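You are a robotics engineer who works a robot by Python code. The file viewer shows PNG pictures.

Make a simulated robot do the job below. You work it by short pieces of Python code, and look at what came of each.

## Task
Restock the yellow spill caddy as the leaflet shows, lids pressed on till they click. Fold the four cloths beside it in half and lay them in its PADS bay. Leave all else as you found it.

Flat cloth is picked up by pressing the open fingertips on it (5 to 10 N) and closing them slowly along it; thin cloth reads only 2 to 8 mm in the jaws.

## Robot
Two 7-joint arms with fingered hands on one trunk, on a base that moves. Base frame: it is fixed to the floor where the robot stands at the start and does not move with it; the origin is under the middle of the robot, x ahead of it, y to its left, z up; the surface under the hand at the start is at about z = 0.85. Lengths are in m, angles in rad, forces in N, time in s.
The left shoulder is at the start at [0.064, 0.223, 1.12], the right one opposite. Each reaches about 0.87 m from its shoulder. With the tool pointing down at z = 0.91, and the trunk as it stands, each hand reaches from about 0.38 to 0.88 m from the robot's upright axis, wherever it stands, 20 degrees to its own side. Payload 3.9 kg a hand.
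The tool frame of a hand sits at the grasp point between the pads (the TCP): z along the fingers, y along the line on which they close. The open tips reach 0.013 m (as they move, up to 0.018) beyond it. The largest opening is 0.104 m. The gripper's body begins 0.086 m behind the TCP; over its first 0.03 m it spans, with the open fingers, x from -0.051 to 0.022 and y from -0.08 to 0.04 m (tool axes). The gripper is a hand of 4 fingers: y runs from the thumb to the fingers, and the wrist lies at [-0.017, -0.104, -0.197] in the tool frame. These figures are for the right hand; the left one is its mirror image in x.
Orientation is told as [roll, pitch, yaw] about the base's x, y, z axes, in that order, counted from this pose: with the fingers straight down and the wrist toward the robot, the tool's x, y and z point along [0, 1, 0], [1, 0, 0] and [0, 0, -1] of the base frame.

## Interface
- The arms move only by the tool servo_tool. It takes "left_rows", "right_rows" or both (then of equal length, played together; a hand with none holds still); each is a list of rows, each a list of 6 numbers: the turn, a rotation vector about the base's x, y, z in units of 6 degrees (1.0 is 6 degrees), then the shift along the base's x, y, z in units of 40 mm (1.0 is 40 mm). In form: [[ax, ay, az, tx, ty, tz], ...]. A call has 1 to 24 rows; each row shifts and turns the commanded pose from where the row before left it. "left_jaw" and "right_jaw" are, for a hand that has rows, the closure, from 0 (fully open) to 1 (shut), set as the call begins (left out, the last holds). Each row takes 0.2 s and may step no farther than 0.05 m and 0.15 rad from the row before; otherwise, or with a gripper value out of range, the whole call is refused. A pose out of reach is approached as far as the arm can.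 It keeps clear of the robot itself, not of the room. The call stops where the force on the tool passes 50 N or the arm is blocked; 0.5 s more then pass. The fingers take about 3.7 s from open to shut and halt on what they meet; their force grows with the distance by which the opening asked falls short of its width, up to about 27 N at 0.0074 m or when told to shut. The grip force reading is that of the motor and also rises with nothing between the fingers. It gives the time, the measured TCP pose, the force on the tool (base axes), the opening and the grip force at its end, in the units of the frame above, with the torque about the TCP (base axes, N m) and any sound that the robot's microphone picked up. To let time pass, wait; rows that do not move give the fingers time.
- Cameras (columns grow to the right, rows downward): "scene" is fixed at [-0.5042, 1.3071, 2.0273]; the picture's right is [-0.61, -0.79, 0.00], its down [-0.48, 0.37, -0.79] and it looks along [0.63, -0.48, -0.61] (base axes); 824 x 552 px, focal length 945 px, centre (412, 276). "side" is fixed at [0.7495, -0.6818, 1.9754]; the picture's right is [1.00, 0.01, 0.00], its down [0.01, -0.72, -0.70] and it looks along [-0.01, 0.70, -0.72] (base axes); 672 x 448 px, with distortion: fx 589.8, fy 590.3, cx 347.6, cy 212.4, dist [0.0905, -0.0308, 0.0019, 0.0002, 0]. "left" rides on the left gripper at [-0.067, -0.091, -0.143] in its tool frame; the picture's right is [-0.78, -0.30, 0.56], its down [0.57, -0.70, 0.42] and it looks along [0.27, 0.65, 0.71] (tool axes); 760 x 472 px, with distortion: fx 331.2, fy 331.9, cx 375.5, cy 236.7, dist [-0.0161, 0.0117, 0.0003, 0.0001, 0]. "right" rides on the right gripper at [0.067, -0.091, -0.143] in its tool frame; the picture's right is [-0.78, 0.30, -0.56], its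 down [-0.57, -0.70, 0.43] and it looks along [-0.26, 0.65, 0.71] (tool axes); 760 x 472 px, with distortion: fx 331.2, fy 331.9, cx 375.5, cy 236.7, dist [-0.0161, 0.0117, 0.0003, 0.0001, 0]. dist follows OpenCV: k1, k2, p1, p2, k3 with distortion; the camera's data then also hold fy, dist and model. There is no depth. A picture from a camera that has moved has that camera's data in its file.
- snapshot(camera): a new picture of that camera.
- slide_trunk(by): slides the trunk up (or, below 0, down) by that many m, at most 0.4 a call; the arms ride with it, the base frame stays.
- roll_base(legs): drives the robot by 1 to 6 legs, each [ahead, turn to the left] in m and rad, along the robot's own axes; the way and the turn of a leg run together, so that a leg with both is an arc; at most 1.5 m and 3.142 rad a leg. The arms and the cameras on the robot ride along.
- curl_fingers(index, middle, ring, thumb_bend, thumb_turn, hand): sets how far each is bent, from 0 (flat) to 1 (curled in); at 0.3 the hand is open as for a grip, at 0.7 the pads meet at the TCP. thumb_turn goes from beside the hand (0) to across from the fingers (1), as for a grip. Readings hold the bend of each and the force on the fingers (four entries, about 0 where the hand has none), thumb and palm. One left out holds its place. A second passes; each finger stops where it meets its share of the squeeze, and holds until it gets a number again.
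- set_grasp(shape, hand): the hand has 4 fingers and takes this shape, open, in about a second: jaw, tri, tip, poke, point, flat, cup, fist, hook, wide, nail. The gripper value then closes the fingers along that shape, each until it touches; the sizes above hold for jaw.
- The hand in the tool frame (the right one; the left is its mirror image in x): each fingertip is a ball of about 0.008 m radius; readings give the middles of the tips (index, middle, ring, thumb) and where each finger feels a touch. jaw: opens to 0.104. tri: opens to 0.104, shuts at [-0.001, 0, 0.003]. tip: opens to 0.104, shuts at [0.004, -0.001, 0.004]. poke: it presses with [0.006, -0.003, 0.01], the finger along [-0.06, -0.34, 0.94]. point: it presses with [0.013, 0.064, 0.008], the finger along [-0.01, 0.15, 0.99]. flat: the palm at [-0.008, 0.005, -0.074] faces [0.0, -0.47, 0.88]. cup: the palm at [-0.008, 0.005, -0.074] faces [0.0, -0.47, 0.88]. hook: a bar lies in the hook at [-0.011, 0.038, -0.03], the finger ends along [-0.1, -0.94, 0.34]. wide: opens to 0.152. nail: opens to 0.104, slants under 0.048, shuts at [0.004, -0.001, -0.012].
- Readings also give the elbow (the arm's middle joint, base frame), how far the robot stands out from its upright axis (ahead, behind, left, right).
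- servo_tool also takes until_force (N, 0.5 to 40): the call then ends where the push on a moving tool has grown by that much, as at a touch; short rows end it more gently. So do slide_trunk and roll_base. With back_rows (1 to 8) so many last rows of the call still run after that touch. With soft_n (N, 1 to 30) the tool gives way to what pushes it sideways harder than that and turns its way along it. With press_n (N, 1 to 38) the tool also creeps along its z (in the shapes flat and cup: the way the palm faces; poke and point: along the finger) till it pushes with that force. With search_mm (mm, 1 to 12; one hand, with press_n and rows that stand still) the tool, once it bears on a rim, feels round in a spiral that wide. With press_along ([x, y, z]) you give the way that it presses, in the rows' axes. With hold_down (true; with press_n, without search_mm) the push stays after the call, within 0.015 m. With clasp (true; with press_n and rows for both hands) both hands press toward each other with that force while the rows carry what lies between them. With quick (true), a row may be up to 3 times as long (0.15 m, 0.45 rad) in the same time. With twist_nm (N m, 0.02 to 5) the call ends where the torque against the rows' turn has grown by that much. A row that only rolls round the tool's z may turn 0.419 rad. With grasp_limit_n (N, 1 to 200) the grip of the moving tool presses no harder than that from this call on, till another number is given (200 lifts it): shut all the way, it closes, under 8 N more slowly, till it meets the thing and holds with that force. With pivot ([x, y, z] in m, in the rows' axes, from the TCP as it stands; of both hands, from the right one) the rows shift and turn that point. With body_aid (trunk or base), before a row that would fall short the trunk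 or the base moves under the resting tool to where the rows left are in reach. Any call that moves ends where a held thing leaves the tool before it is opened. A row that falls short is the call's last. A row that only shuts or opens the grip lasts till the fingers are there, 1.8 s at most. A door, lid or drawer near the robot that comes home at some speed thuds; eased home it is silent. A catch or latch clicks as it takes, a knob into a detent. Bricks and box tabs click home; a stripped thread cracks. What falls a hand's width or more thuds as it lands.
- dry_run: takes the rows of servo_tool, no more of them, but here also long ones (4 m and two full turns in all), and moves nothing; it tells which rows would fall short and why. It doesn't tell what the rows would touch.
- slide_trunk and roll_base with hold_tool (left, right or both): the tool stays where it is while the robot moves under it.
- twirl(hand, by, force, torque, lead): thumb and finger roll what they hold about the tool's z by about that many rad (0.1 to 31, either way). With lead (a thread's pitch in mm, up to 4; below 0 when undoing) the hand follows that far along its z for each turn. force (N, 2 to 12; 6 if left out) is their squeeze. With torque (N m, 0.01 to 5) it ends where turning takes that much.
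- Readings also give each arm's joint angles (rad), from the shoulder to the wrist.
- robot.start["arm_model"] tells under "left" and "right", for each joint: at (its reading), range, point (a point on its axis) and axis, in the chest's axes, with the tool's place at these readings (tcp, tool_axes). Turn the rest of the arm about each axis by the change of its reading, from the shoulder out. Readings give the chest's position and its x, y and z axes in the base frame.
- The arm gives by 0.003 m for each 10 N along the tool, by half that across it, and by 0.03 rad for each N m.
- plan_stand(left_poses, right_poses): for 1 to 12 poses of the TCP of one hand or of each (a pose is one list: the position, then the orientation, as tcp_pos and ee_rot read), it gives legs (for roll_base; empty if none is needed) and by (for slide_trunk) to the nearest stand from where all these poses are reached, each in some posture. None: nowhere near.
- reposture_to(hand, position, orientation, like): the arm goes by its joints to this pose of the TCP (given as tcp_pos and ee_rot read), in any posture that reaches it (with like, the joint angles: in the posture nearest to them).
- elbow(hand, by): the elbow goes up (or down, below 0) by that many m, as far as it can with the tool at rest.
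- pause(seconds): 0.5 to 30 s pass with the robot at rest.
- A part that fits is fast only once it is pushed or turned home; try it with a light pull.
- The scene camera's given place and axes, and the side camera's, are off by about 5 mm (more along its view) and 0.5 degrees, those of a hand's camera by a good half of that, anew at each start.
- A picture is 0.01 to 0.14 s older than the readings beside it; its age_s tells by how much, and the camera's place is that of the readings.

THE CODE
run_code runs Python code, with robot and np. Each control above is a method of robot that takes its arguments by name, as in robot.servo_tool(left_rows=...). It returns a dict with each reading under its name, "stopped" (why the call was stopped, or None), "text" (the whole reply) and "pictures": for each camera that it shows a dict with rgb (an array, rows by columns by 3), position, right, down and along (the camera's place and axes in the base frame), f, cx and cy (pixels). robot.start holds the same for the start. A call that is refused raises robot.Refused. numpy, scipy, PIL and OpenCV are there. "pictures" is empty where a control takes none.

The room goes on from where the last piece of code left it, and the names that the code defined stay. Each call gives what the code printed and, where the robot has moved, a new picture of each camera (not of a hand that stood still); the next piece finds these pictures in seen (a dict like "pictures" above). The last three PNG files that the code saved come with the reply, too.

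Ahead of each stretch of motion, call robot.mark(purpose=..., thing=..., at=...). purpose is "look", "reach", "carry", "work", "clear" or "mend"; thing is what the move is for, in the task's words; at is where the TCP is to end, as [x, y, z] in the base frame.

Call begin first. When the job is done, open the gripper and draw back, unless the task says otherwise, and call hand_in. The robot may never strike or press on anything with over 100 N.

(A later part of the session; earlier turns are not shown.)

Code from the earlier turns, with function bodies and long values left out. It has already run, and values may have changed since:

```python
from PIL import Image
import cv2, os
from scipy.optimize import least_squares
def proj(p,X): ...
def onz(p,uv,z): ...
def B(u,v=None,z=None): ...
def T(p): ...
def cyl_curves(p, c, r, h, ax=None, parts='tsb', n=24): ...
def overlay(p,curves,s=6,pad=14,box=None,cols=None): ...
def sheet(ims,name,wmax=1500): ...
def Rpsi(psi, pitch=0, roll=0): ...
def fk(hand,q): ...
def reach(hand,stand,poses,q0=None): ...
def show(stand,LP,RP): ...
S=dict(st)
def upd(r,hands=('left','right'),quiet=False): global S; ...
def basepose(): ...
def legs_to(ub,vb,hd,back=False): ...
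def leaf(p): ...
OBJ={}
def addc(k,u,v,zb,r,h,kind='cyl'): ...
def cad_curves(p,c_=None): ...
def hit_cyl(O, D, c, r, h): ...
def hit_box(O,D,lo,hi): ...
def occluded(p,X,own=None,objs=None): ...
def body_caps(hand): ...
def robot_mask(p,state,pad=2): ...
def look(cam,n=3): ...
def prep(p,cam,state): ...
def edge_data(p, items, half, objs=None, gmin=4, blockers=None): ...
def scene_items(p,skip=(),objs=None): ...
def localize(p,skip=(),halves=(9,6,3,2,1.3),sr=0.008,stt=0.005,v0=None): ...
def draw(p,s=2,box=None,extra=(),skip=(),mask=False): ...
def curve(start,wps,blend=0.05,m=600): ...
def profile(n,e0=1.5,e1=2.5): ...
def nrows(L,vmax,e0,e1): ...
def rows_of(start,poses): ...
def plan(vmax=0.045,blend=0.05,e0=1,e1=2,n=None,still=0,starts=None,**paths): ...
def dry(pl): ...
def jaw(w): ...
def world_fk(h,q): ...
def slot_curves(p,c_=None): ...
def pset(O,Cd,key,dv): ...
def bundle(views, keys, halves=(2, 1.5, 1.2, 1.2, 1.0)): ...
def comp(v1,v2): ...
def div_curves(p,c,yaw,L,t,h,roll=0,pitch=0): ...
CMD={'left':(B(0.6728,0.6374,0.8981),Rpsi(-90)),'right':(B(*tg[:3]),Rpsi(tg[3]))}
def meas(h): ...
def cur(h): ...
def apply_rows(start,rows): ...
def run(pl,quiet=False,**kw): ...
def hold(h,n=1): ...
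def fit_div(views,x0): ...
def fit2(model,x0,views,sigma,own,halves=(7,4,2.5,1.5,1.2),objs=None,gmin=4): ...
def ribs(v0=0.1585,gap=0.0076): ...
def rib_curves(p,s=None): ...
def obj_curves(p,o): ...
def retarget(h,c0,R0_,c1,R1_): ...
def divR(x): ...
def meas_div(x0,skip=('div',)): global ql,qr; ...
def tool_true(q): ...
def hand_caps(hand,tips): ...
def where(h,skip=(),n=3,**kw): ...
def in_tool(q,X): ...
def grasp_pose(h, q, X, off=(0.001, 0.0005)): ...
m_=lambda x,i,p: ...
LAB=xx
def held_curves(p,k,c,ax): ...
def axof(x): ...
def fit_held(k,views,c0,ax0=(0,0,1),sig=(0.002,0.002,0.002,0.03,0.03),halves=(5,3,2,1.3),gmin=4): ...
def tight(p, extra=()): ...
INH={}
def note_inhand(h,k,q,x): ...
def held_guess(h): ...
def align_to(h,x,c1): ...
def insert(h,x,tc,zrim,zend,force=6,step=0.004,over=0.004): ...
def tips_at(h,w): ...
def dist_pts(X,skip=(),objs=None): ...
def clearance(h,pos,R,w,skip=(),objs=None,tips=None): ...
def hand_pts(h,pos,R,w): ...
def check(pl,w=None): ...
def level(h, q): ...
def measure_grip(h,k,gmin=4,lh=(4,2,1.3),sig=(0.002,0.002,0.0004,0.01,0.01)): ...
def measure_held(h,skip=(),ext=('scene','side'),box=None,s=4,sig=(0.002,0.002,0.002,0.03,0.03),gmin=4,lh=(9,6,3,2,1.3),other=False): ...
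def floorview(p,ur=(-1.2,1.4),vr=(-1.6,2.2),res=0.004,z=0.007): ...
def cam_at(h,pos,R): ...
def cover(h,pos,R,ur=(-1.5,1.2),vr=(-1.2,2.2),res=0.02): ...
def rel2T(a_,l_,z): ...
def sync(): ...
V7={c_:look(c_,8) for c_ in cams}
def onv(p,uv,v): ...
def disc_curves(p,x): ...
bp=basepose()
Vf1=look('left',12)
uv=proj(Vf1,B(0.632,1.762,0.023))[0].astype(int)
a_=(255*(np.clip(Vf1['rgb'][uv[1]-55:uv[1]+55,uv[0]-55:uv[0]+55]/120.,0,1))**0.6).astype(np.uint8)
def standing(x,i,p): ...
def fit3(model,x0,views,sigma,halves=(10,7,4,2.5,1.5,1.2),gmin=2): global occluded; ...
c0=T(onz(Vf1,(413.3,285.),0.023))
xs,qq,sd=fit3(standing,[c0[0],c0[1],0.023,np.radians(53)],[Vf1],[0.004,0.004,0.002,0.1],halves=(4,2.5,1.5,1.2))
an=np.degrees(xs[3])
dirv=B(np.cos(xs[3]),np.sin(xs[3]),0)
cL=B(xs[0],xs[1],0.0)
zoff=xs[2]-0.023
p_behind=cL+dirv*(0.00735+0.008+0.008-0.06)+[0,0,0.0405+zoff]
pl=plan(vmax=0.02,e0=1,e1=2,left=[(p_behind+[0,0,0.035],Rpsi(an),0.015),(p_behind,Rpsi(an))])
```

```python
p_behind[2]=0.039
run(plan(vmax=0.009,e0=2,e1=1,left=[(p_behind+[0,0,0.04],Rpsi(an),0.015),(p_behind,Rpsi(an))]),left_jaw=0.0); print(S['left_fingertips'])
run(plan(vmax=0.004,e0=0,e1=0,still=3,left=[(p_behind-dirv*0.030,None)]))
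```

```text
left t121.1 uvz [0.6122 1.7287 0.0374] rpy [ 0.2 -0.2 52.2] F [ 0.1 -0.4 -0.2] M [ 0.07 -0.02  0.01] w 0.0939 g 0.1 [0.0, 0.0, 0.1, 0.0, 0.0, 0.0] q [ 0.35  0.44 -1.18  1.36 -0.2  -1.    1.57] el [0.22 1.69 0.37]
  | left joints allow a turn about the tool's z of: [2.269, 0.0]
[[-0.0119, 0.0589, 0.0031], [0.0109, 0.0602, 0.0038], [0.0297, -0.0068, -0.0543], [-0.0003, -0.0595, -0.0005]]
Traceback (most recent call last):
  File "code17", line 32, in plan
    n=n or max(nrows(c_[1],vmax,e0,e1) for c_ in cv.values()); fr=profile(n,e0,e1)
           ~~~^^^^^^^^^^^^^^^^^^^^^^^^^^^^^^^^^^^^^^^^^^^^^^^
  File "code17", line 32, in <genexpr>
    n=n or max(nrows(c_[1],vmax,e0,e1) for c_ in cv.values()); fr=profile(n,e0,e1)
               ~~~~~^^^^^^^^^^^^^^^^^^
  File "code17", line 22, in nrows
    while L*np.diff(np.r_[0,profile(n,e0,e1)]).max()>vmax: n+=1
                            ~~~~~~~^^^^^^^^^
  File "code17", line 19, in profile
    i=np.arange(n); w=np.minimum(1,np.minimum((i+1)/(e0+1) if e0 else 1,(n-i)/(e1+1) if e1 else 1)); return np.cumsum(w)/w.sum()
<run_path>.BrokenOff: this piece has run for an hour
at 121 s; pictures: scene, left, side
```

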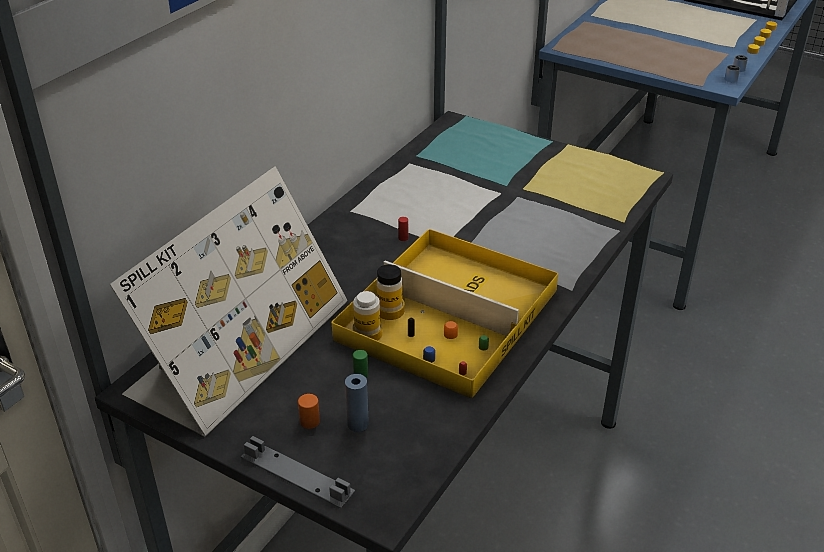

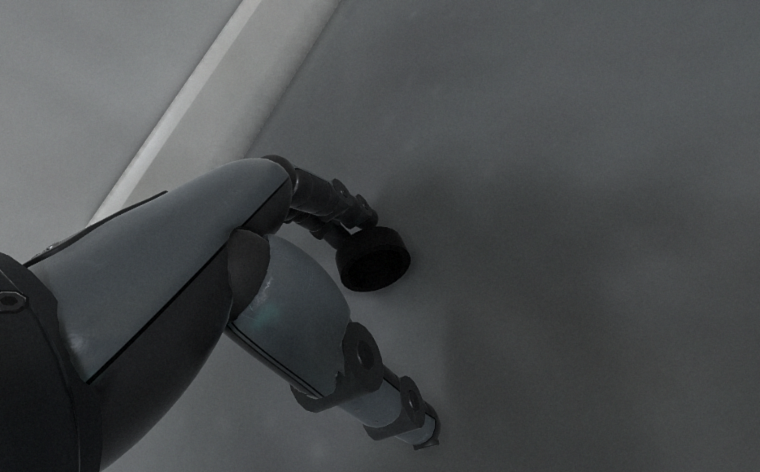

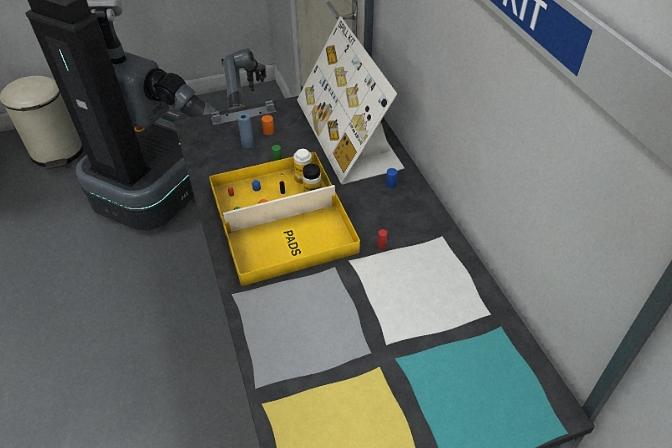

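```python
def profile(n,e0=1.5,e1=2.5):
    i=np.arange(n); w=np.minimum(1,np.minimum((i+1)/(e0+1),(n-i)/(e1+1))); return np.cumsum(w)/w.sum()
def nrows(L,vmax,e0,e1):
    for n in range(1,200):
        if L*np.diff(np.r_[0,profile(n,e0,e1)]).max()<=vmax: return n
    raise ValueError('too many rows')
run(plan(vmax=0.004,e0=0,e1=0,still=3,left=[(p_behind-dirv*0.030,None)]));
```

```text
left t125.7 uvz [0.5939 1.7047 0.0376] rpy [ 0.3  0.1 52.2] F [-0.  -0.1  0. ] M [ 0.03 -0.01  0.  ] w 0.0939 g 0.0 [0.0, 0.1, 0.0, 0.0, 0.0, 0.1] q [ 0.41  0.52 -1.35  1.46 -0.16 -1.06  1.72] el [0.21 1.71 0.38]
  | left joints allow a turn about the tool's z of: [2.618, 0.0]
at 126 s; pictures: scene, left, side
```

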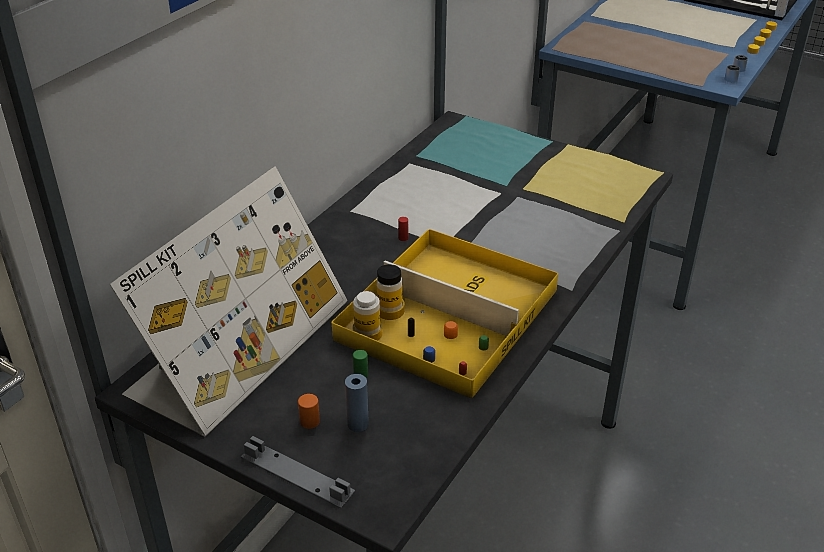

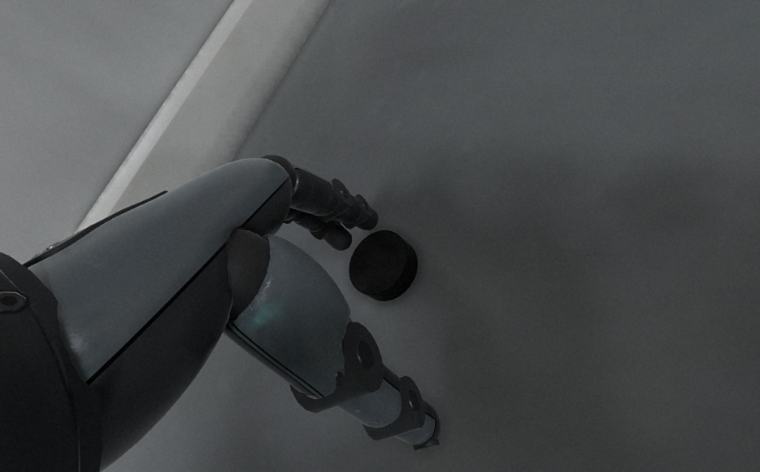

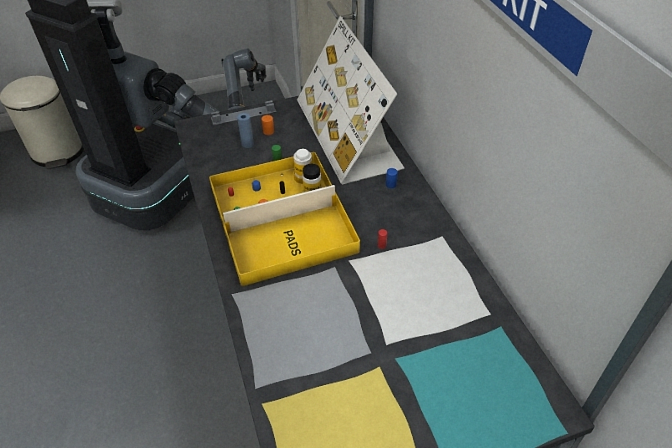

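```python
Vf2=look('left',8)
flat=lambda x,i,p: cyl_curves(p,B(x[0],x[1],x[2]),0.023,0.0147,n=36)
c0=T(onz(Vf2,(383.5,265.),0.004))
xf,qq,sd=fit3(flat,[c0[0],c0[1],-0.003],[Vf2],[0.004,0.004,0.002],halves=(6,4,2.5,1.5,1.2)); print(xf,qq,sd)
Image.fromarray(overlay(Vf2,flat(xf,0,Vf2),s=7)).save('c1.png')
Rg=Rpsi(35,-1.2); pg=B(xf[0],xf[1],0)-Rg@[0.0008,-0.0008,0]; err=CMD['left'][0]-meas('left')[0]; pg=pg+err*[1,1,0]
pg[2]=0.0131+xf[2]+err[2]; print(T(pg),err)
pl=plan(vmax=0.012,e0=1,e1=1,left=[(np.r_[pg[:2],0.038],Rg)]); r=dry(pl)
```

```text
[0.6183 1.7377 0.0004] [(90, 0.24)] [0.0001 0.0003 0.0004]
[0.6191 1.7373 0.0149] [-0.0002 -0.0003  0.0014]
DRY {'left_rows': 10} every row is in reach
left fingertips at the last pose, as now bent (base frame): [[0.009, 1.886, 0.035], [-0.01, 1.9, 0.034], [-0.064, 1.854, 0.091], [-0.068, 1.794, 0.034]]
at 133 s; pictures: scene, side, c1.png
```

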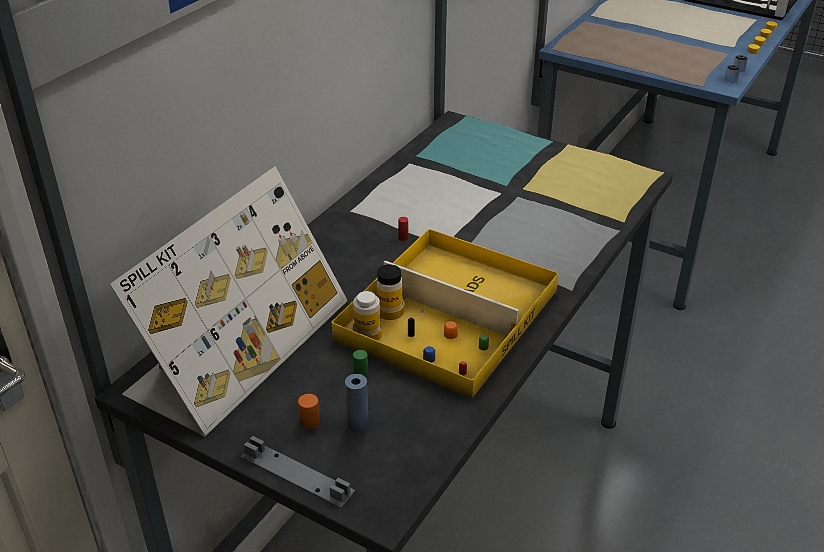

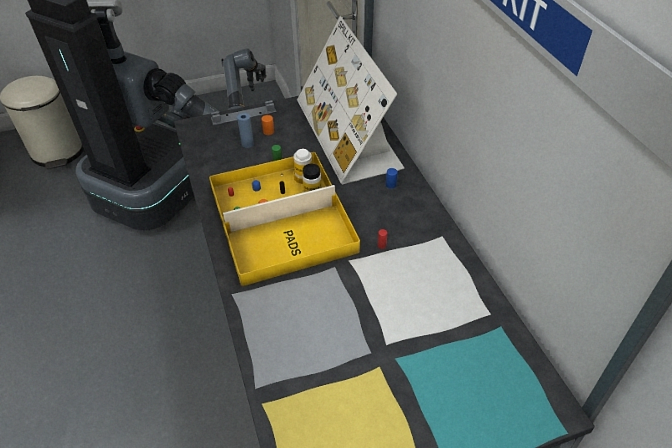

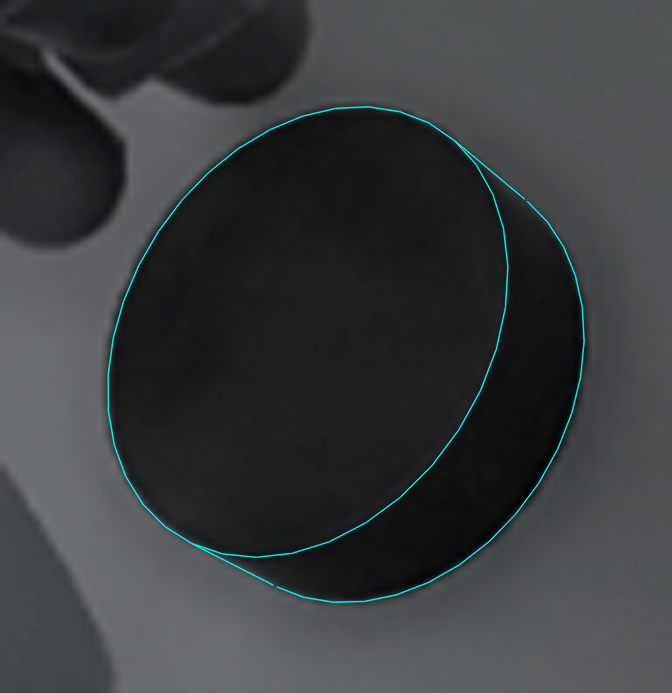

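```python
run(pl,left_jaw=jaw(0.064))
Vf3=look('left',6)
xf,qq,sd=fit3(flat,xf,[Vf3],[0.004,0.004,0.001],halves=(6,4,2.5,1.5,1.2)); print(xf,qq,sd)
p_,R_=meas('left'); print('lid in tool',R_.T@(B(*xf)-p_))
err=CMD['left'][0]-p_; pg=B(xf[0],xf[1],0)-Rg@[0.0008,-0.0008,0]+err*[1,1,0]; pg[2]=0.007
run(plan(vmax=0.004,e0=0,e1=0,left=[(np.r_[pg[:2],0.027],None,0.003),(pg,None)]),until_force=2.5); print(S['left_fingertips'])
```

```text
left t137.1 uvz [0.6197 1.7377 0.0369] rpy [ 0.2 -1.1 35.3] F [-0.1 -0.3  0.1] M [ 0.06 -0.02  0.02] w 0.0651 g 0.1 [0.0, 0.1, 0.0, 0.0, 0.0, 0.0] q [ 0.51  0.58 -1.38  1.37 -0.11 -0.76  1.52] el [0.22 1.73 0.4 ]
  | left joints allow a turn about the tool's z of: [1.92, -1.745]
[0.6178 1.7373 0.0018] [(50, 0.11)] [0.0001 0.0002 0.0004]
lid in tool [ 0.0007 -0.0025  0.0351]
STOPPED: stopped in row 8 (left hand): the force on the tool changed by as much as was asked; the commanded pose now lies on the row's line, as far along as the tool got
left t139.3 uvz [0.6188 1.7364 0.0123] rpy [ 0.2 -1.  35.3] F [0.2 0.  0.7] M [ 0.02 -0.01  0.01] w 0.0648 g 0.1 [0.0, 0.1, 0.1, 0.0, 0.7, 0.0] q [ 0.5   0.53 -1.4   1.26 -0.15 -0.7   1.57] el [0.23 1.72 0.39]
  | left joints allow a turn about the tool's z of: [1.745, -1.571]
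  | stopped in row 8 (left hand): the force on the tool changed by as much as was asked; the commanded pose now lies on the row's line, as far along as the tool got
  (left: aim taken from the reading; it differed by [ 0.0006 -0.0003  0.0053])
[[-0.0103, 0.0405, 0.0047], [0.0106, 0.0402, 0.0041], [0.0297, -0.0068, -0.0543], [0.0002, -0.0409, 0.0033]]
at 139 s; pictures: scene, left, side
```

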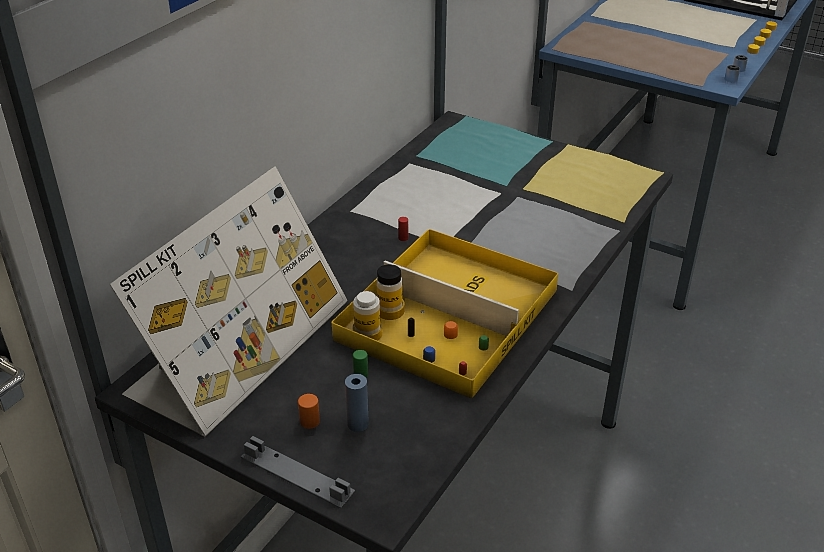

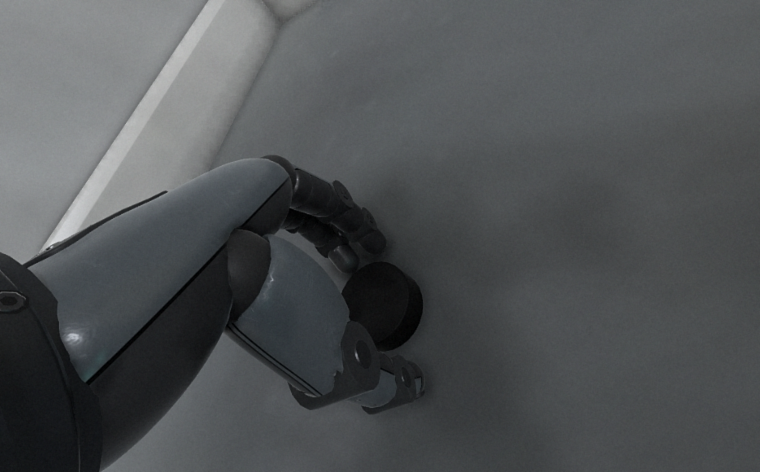

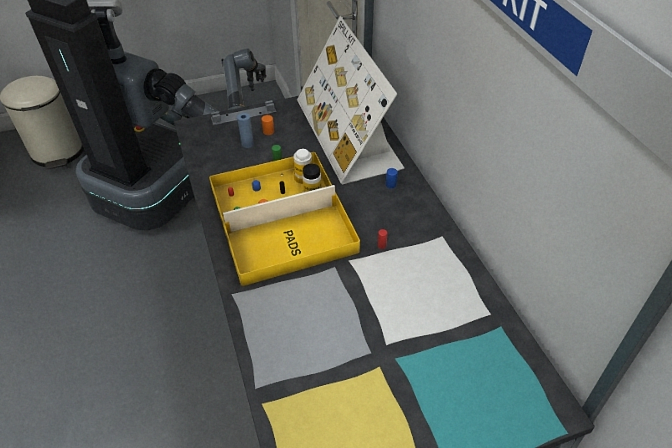

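```python
run(hold('left'),left_jaw=1.0,grasp_limit_n=6,press_n=2); print(S['left_fingertips'])
def lid_in_hand(h='left',n=6,x0=None):
    p=look(h,n); P0,R_=p['tcp'],p['R']
    def m(x,i,pp):
        ax=R_@np.array([x[3],x[4],-1.]); ax/=np.linalg.norm(ax); return cyl_curves(pp,P0+R_@x[:3],0.023,0.0147,ax,n=48)
    x,qq,sd=fit3(m,x0 if x0 is not None else [0.0007,-0.001,0.0115,0,-0.018],[p],[0.001,0.0015,0.001,0.03,0.03],halves=(5,3,2,1.3),gmin=1.5)
    print('lid in hand',x,qq,sd); return x,overlay(p,m(x,0,p),s=5,box=(320,230,450,380))
xa_,im1=lid_in_hand()
run(plan(vmax=0.008,e0=1,e1=1,still=1,left=[(CMD['left'][0]+[0,0,0.04],None)])); print(S['left_fingertips'])
xb_,im2=lid_in_hand(x0=xa_); sheet([im1,im2],'c1.png')
```

```text
left t141.6 uvz [0.6186 1.7363 0.0125] rpy [ 0.2 -0.9 35.3] F [-0.6 -0.6  2.9] M [-0.06  0.11  0.  ] w 0.0372 g 5.9 [2.9, 3.1, 0.1, 0.1, 8.5, 0.0] q [ 0.5   0.53 -1.4   1.26 -0.14 -0.7   1.57] el [0.23 1.72 0.39]
  | left joints allow a turn about the tool's z of: [1.745, -1.571]
  (left: aim taken from the reading; it differed by [-0.0002 -0.      0.0002])
[[-0.0089, 0.0225, 0.0037], [0.0113, 0.0231, 0.0037], [0.0298, -0.0064, -0.0612], [0.0004, -0.0336, 0.0037]]
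lid in hand [ 0.0009 -0.0047  0.0129  0.0095  0.0394] [(51, 0.08)] [0.0002 0.0004 0.0006 0.0056 0.0078]
left t143.3 uvz [0.6186 1.7361 0.0523] rpy [ 0.2 -1.1 34.9] F [-0.1 -0.3 -0.2] M [ 0.06 -0.02  0.01] w 0.0369 g 6.0 [2.9, 3.3, 0.1, 0.1, 6.1, 0.0] q [ 0.52  0.62 -1.38  1.45 -0.08 -0.79  1.5 ] el [0.22 1.74 0.41]
  | left joints allow a turn about the tool's z of: [2.094, -1.92]
[[-0.0089, 0.0225, 0.0037], [0.0113, 0.0231, 0.0037], [0.0304, -0.0053, -0.0639], [0.0016, -0.0334, 0.0026]]
lid in hand [ 0.001  -0.0046  0.0129  0.0048  0.0372] [(55, 0.09)] [0.0002 0.0003 0.0005 0.006  0.0065]
at 143 s; pictures: scene, left, side, c1.png
```

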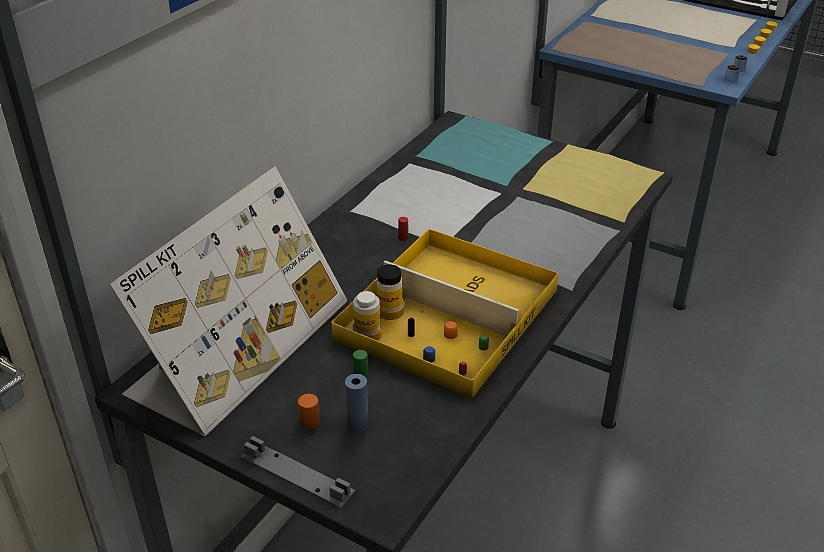

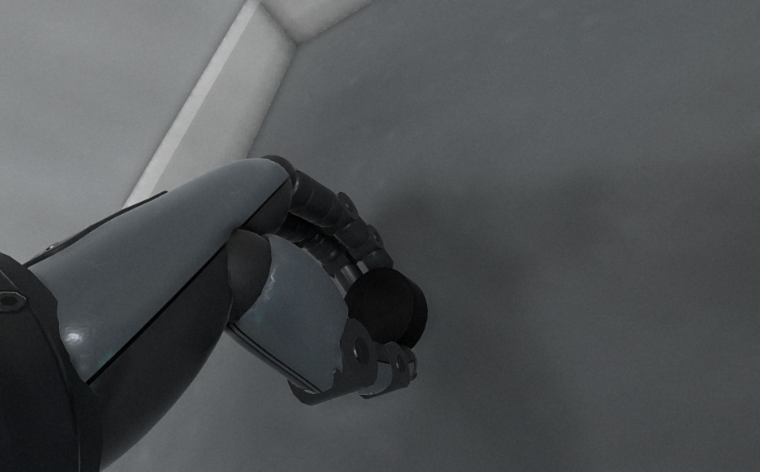

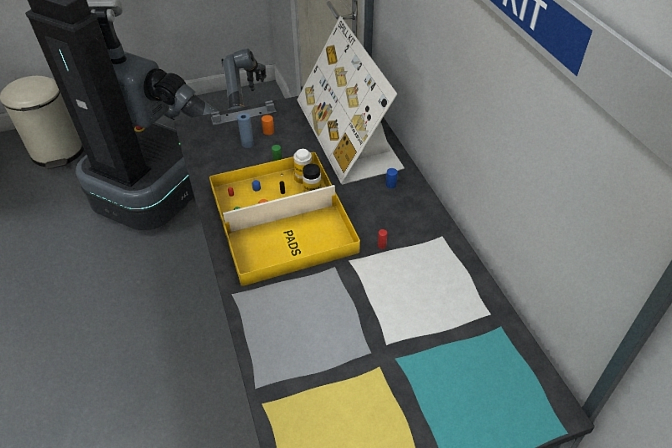

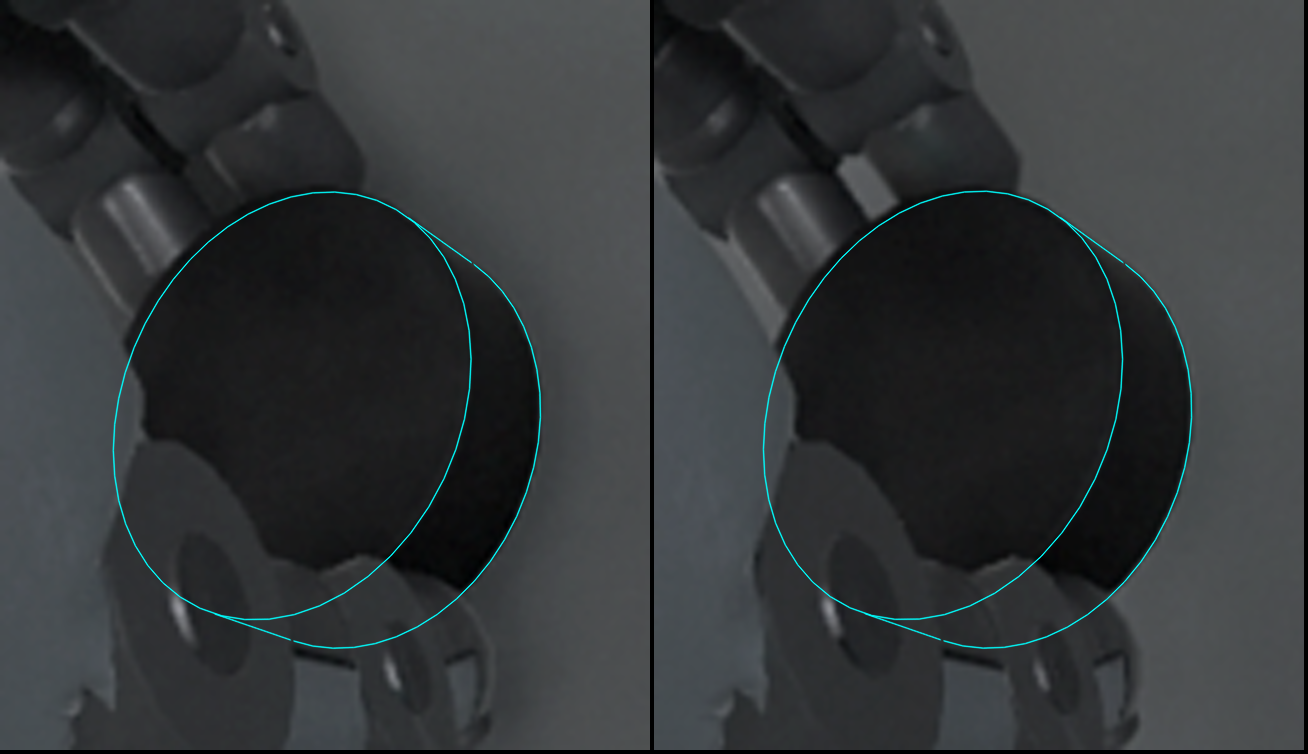

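```python
tgL=rel2T(0.52,0.17,0.42); print(tgL)
r=run(plan(vmax=0.04,e0=2,e1=2,left=[(B(*tgL),Rpsi(basepose()[2]-25))]))
if not r['stopped']: r=upd(robot.slide_trunk(by=0.4),quiet=True)
if not r['stopped']: r=upd(robot.slide_trunk(by=0.25))
sync(); print(r['stopped'],S['left_fingertips'],basepose())
xc_,im3=lid_in_hand(x0=xb_); sheet([im2,im3],'c1.png')
```

```text
(np.float64(0.5607062765179028), np.float64(1.8051259189390363), 0.42)
left t146.2 uvz [0.5609 1.8053 0.4204] rpy [-0.3 -0.3 17.2] F [ 0.1 -0.1 -0.3] M [ 0.03 -0.02  0.01] w 0.0366 g 5.7 [3.4, 3.3, 0.1, 0.1, 6.6, 0.0] q [ 0.99  1.53 -1.09  2.36  1.06 -0.89  0.84] el [0.11 1.82 0.65]
  | left joints allow a turn about the tool's z of: [3.665, -2.094]
left t154.9 uvz [0.5612 1.8053 1.0689] rpy [-0.3 -0.3 17.3] F [-0.2  0.1 -0.1] M [ 0.02 -0.04 -0.01] w 0.0363 g 4.0 [2.2, 2.6, 0.0, 0.0, 4.7, 0.1] q [ 1.02  1.53 -1.12  2.36  1.06 -0.88  0.84] el [0.11 1.82 1.31]
right t154.9 uvz [0.8788 1.469  1.0495] rpy [ 0.2  0.3 51.2] F [ 0.1  0.1 -0.4] M [0.01 0.01 0.  ] w 0.0621 g 0.1 [0.1, 0.0, 0.0, 0.1, 0.1, 0.0] q [ 0.15  0.9  -0.08  2.24  0.77 -1.46  0.46] el [0.69 1.09 1.09]
None [[-0.009, 0.0241, 0.0039], [0.0113, 0.0231, 0.0037], [0.0296, -0.0045, -0.0624], [0.0008, -0.0332, 0.0029]] (np.float64(0.2921494764749772), np.float64(1.3284947773308697), np.float64(42.497244802929806), 1.2678)
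lid in hand [ 0.0017 -0.0038  0.0137 -0.056   0.041 ] [(51, 0.1)] [0.0002 0.0005 0.0008 0.0067 0.0098]
at 155 s; pictures: scene, right, left, side, c1.png
```

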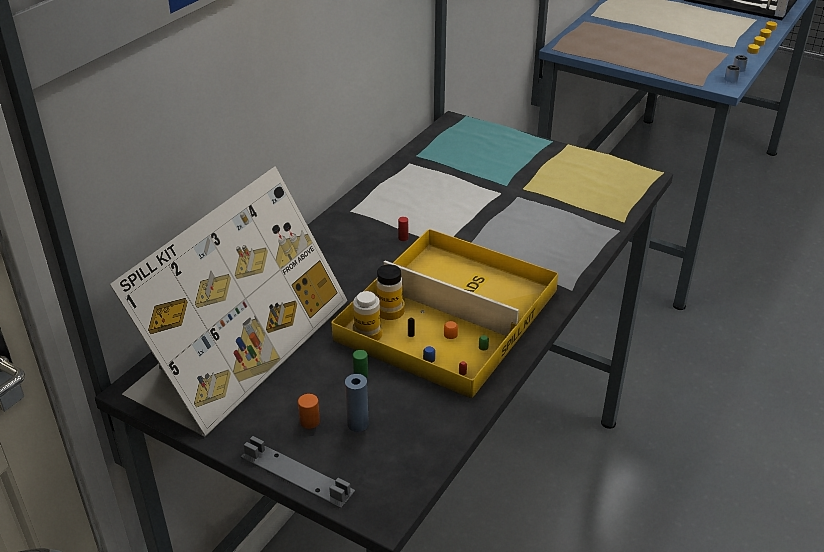

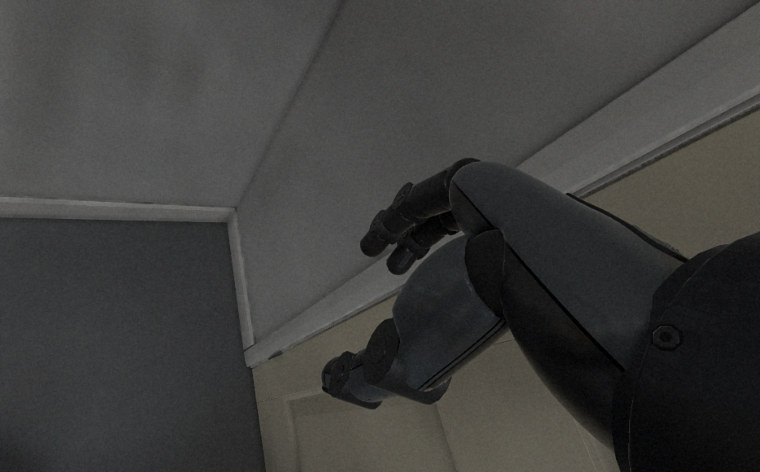

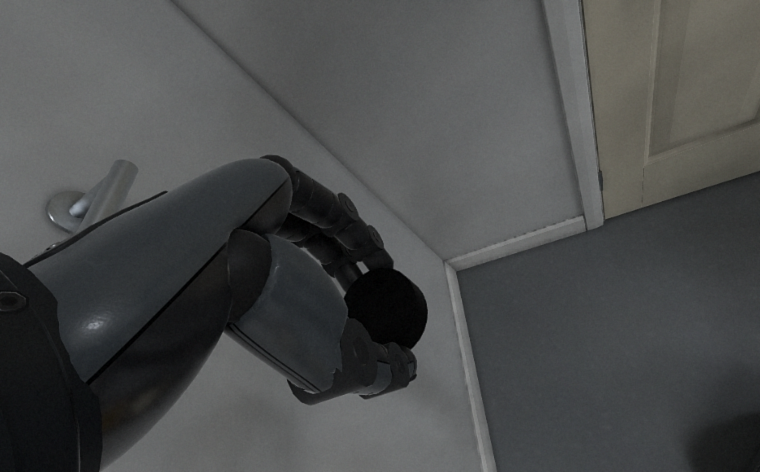

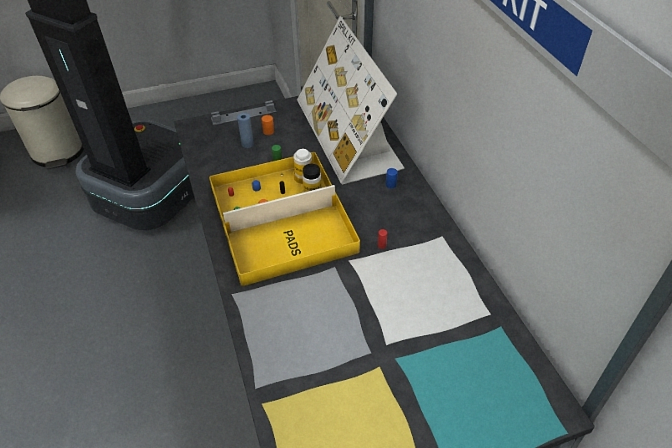

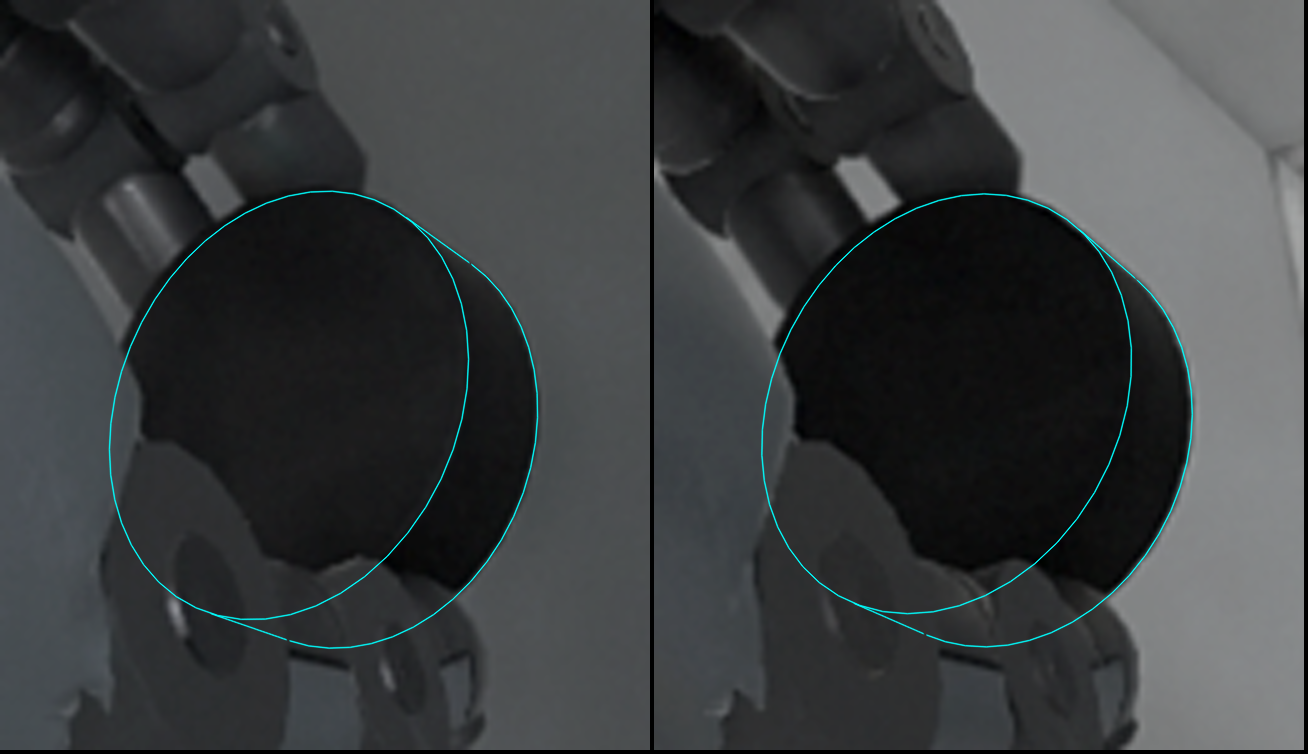

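```python
robot.mark(purpose='mend',thing='dropped lid',at=B(0.77,0.295,0.97).tolist())
ub,vb,hd,_=basepose()
def after(u,v,hd,L,a_):
    a_=np.radians(a_); h0=np.radians(hd); ch=L if abs(a_)<1e-6 else 2*L/a_*np.sin(a_/2); return u+ch*np.cos(h0+a_/2),v+ch*np.sin(h0+a_/2),hd+np.degrees(a_)
so=least_squares(lambda z:np.array(after(*after(ub,vb,hd,-0.5,z[0]),-z[1],0)[:2])-[0.20,0.13],[54,0.75]); print(so.x,after(ub,vb,hd,-0.5,so.x[0]))
lg=[[-0.5,float(np.radians(so.x[0]))],[-float(so.x[1]),0.0],[0.0,float(np.radians(17-hd-so.x[0]))]]
r=upd(robot.roll_base(legs=lg)); sync(); print(basepose(),S['left_fingertips'])
xd_,im4=lid_in_hand(x0=xb_); sheet([im2,im4],'c1.png')
```

```text
[53.5057  0.7519] (np.float64(0.12137164433749759), np.float64(0.8777324560825989), np.float64(96.00291847309263))
left t165.0 uvz [0.6497 0.4551 1.07  ] rpy [-0.3 -0.3 -6.6] F [-0.2 -0.  -0.2] M [ 0.02 -0.04  0.01] w 0.0369 g 4.3 [2.6, 2.5, 0.0, 0.1, 5.0, 0.1] q [ 1.02  1.53 -1.12  2.36  1.06 -0.88  0.84] el [0.24 0.65 1.3 ]
right t165.0 uvz [0.8034 0.0195 1.0504] rpy [ 0.1  0.3 27.3] F [-0.1  0.1 -0.4] M [-0.01 -0.03  0.  ] w 0.0621 g 0.2 [0.0, 0.0, 0.0, 0.0, 0.1, 0.0] q [ 0.15  0.9  -0.08  2.24  0.77 -1.46  0.46] el [ 0.48 -0.25  1.09]
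(np.float64(0.21030424174817713), np.float64(0.12738628616426603), np.float64(18.49031318694831), 1.2678) [[-0.009, 0.0241, 0.0039], [0.0113, 0.0231, 0.0037], [0.0296, -0.0045, -0.0624], [-0.0002, -0.0332, 0.0034]]
lid in hand [ 0.0007 -0.0041  0.0126 -0.0356  0.0474] [(53, 0.19)] [0.0003 0.0005 0.001  0.0087 0.0091]
at 165 s; pictures: scene, right, left, side, c1.png
```

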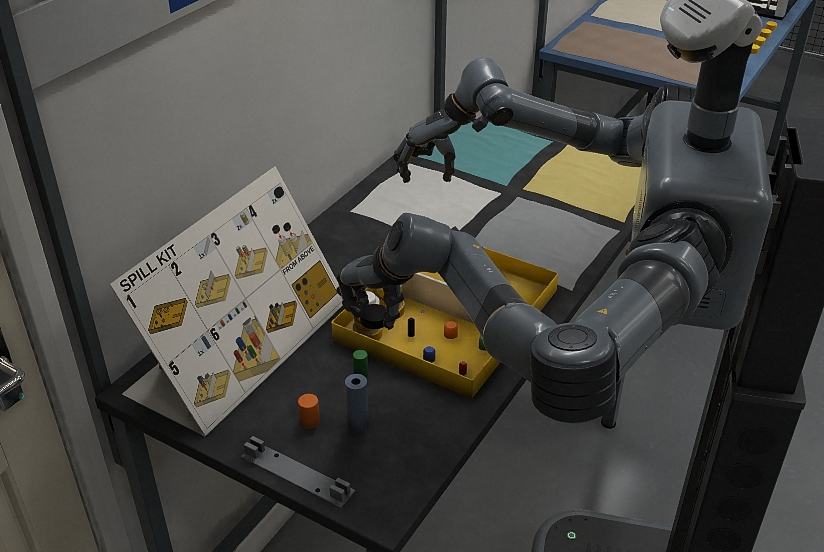

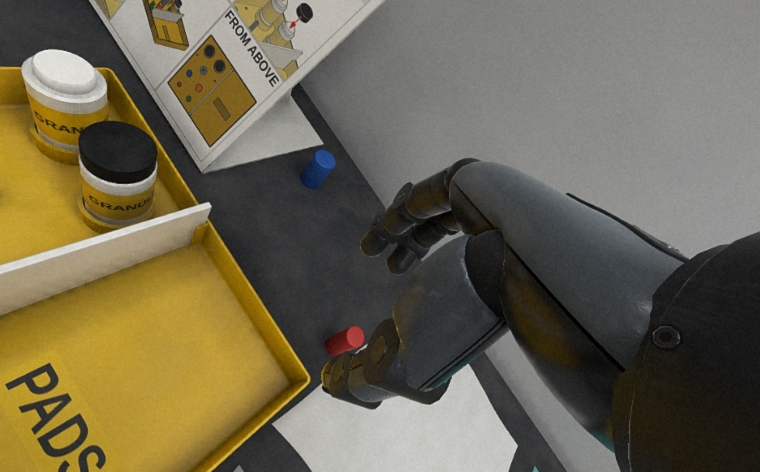

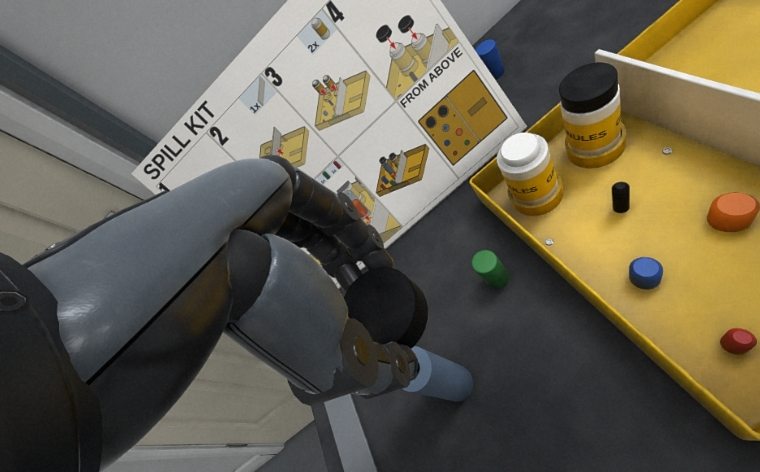

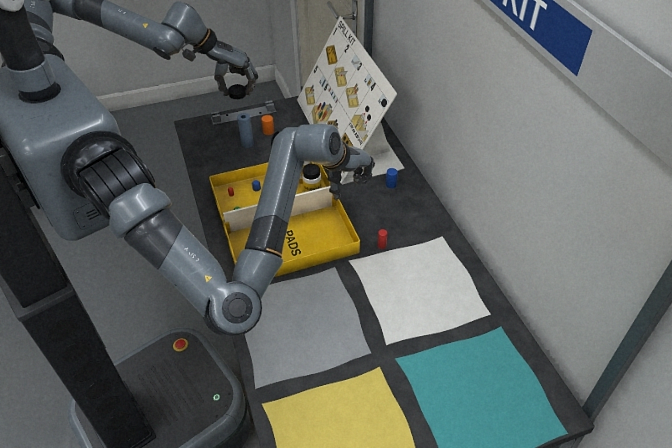

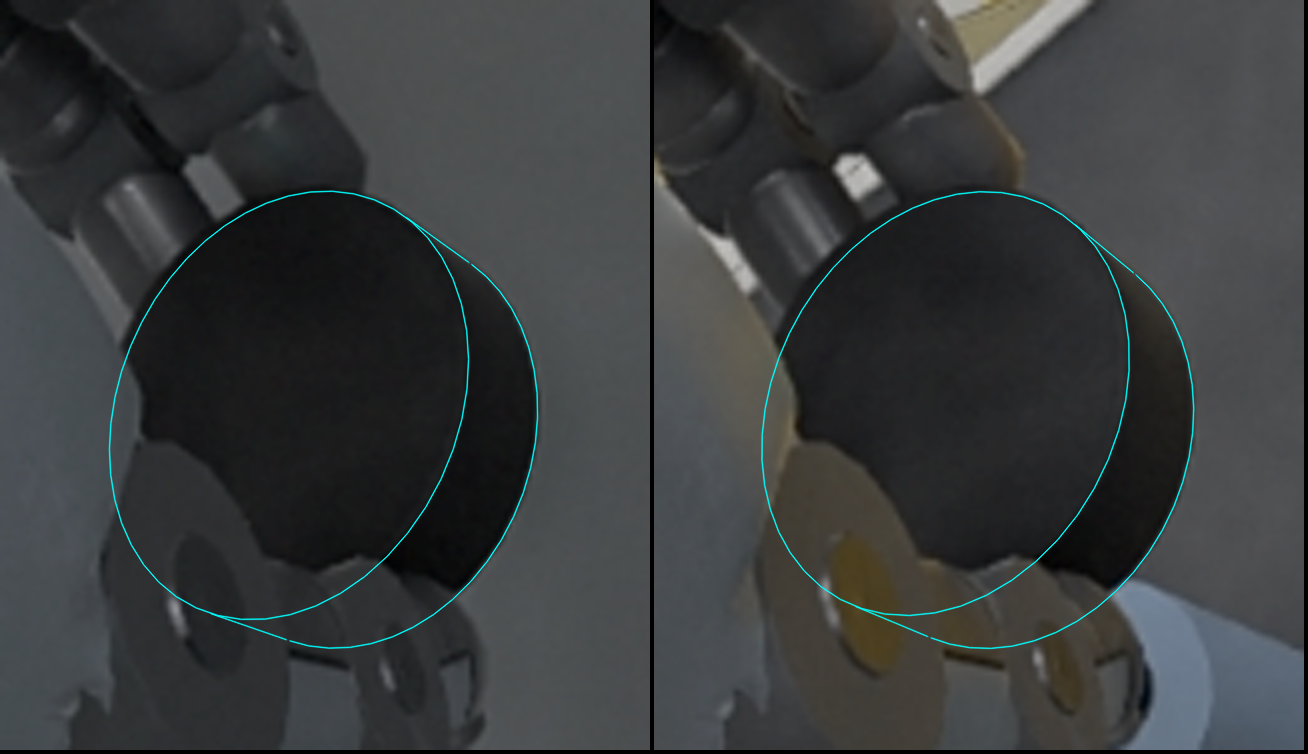

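```python
_oc=obj_curves
def obj_curves(p,o):
    if o.get('capped'): return cyl_curves(p,o['c'],o['r'],o['h'],parts='sb')+cyl_curves(p,o['c']+[0,0,LAB[0]],o['r'],LAB[1]-LAB[0],parts='bn')
    return _oc(p,o)
_occ=occluded
def occluded(p,X,own=None,objs=None):
    objs=OBJ if objs is None else objs
    o2={k:o for k,o in objs.items() if not (own in objs and (objs[own].get('on')==k or o.get('on')==own))}
    return _occ(p,X,own,o2)
OBJ['jar2']['capped']=True; OBJ['lid2'].update(on='jar2',hidden=False)
OBJ['lid1']=dict(kind='cyl',c=meas('left')[0]-[0,0,0.013],r=0.023,h=0.0147)
INH['left']=('lid1',np.array([0.001,-0.0043,0.0129]),np.array([-0.01,0.04,-1.0]))
ql=where('left',skip=('lid1','lid2'),halves=(14,9,6,3,2,1.3),stt=0.008); qr=where('right',skip=('lid1','lid2'),halves=(14,9,6,3,2,1.3),stt=0.008)
E=[V7['scene'],V7['side']]
x2l,qq,sd,m=fit_held('lid2',[ql,qr]+E,OBJ['lid2']['c'],sig=(0.001,0.001,0.002,0.02,0.02),halves=(4,2.5,2,1.3),gmin=2.5); print('lid2 seated',x2l,qq); OBJ['lid2']['c']=B(*x2l[:3])
xj,qq,sd,m=fit_held('jar1',[ql,qr]+E,OBJ['jar1']['c'],sig=(0.001,0.001,0.001,0.004,0.004),halves=(2.5,2,1.3)); NECK1=B(*xj[:3])+axof(xj)*0.088; print('jar1',xj,qq,'neck',T(NECK1))
sheet([draw(ql,2,box=(420,20,760,420),skip=('lid1',)),draw(qr,2,box=(0,20,400,420),skip=('lid1',))],'c2.png',1540)
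e_=tool_true(ql)[0]-ql['tcp']; Rg=Rpsi(-30,-1.5); pg=NECK1+[0,0,0.009]-Rg@INH['left'][1]-e_; print(T(pg))
pl=plan(vmax=0.035,e0=2,e1=3,still=2,left=[(pg+[0,0,0.05],Rg,0.04),(pg,Rg)]); check(pl)
robot.mark(purpose='carry',thing='lid',at=(pg-[0,0,0.02]).tolist())
if np.linalg.norm(e_)<0.012:
    run(pl); x=measure_held('left',gmin=2.5,other=True)
```

```text
left (496, 0.23, 0.87) rot [-0.0089  0.0047 -0.0058] cam shift [-0.0005 -0.0043 -0.0018] tcp true-told [-0.0009 -0.0062 -0.0028]
right (277, 0.22, 0.92) rot [ 0.0038 -0.0085 -0.0118] cam shift [-0.0028 -0.0003  0.0035] tcp true-told [-0.0018 -0.0011  0.0044]
lid2 seated [0.7705 0.2109 0.9347 0.0095 0.0051] [(90, 0.18), (89, 0.25), (90, 0.16), (90, 0.24)]
jar1 [ 0.77    0.2905  0.8547  0.0022 -0.0026] [(85, 0.22), (76, 0.25), (59, 0.21), (74, 0.22)] neck [0.7702 0.2902 0.9427]
[0.774  0.2935 0.9675]
   left 109 107 109 104 84 73 60 38 21 12:jar1 12:jar1 12:jar1
   held 105 101 103 110 87 72 59 37 20:jar1 12:jar1 12:jar1 12:jar1
   hh 332 316 292 269 247 226 205 198 201 202 202 202
left t167.6 uvz [0.7736 0.2933 0.9673] rpy [ -0.1  -1.6 -29.9] F [-0.1 -0.1 -0.1] M [ 0.02 -0.03  0.02] w 0.0369 g 6.0 [3.6, 2.9, 0.0, 0.0, 6.2, 0.1] q [ 1.11  0.79 -1.31  1.8   0.96 -0.8   0.54] el [0.41 0.57 1.2 ]
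  | left joints allow a turn about the tool's z of: [1.745, -2.967]
left (388, 0.3, 0.82) rot [-0.0131  0.0025 -0.0053] cam shift [-0.0015 -0.0045 -0.0015] tcp true-told [-0.0018 -0.007  -0.002 ]
  carried guess [0.7688 0.289  0.9523] [0.0089 0.0002]
  hand cam      [ 0.7695  0.2888  0.9526  0.0097 -0.0279] [(40, 0.06)] [0.0005 0.0001 0.0007 0.0075 0.0102]
right (318, 0.23, 0.89) rot [ 0.0034 -0.009  -0.0118] cam shift [-0.0029 -0.0003  0.0034] tcp true-told [-0.0019 -0.0011  0.0043]
  all cams      [ 0.7688  0.2887  0.9546 -0.0152 -0.0249] [(40, 0.17), (50, 0.31), (24, 0.47), (0, -1)] [0.0001 0.0001 0.0001 0.0071 0.0055]
  in hand [ 0.0008 -0.0041  0.0106] [-0.0438  0.0317 -0.9985]
at 168 s; pictures: scene, left, side, c2.png, c1.png
```

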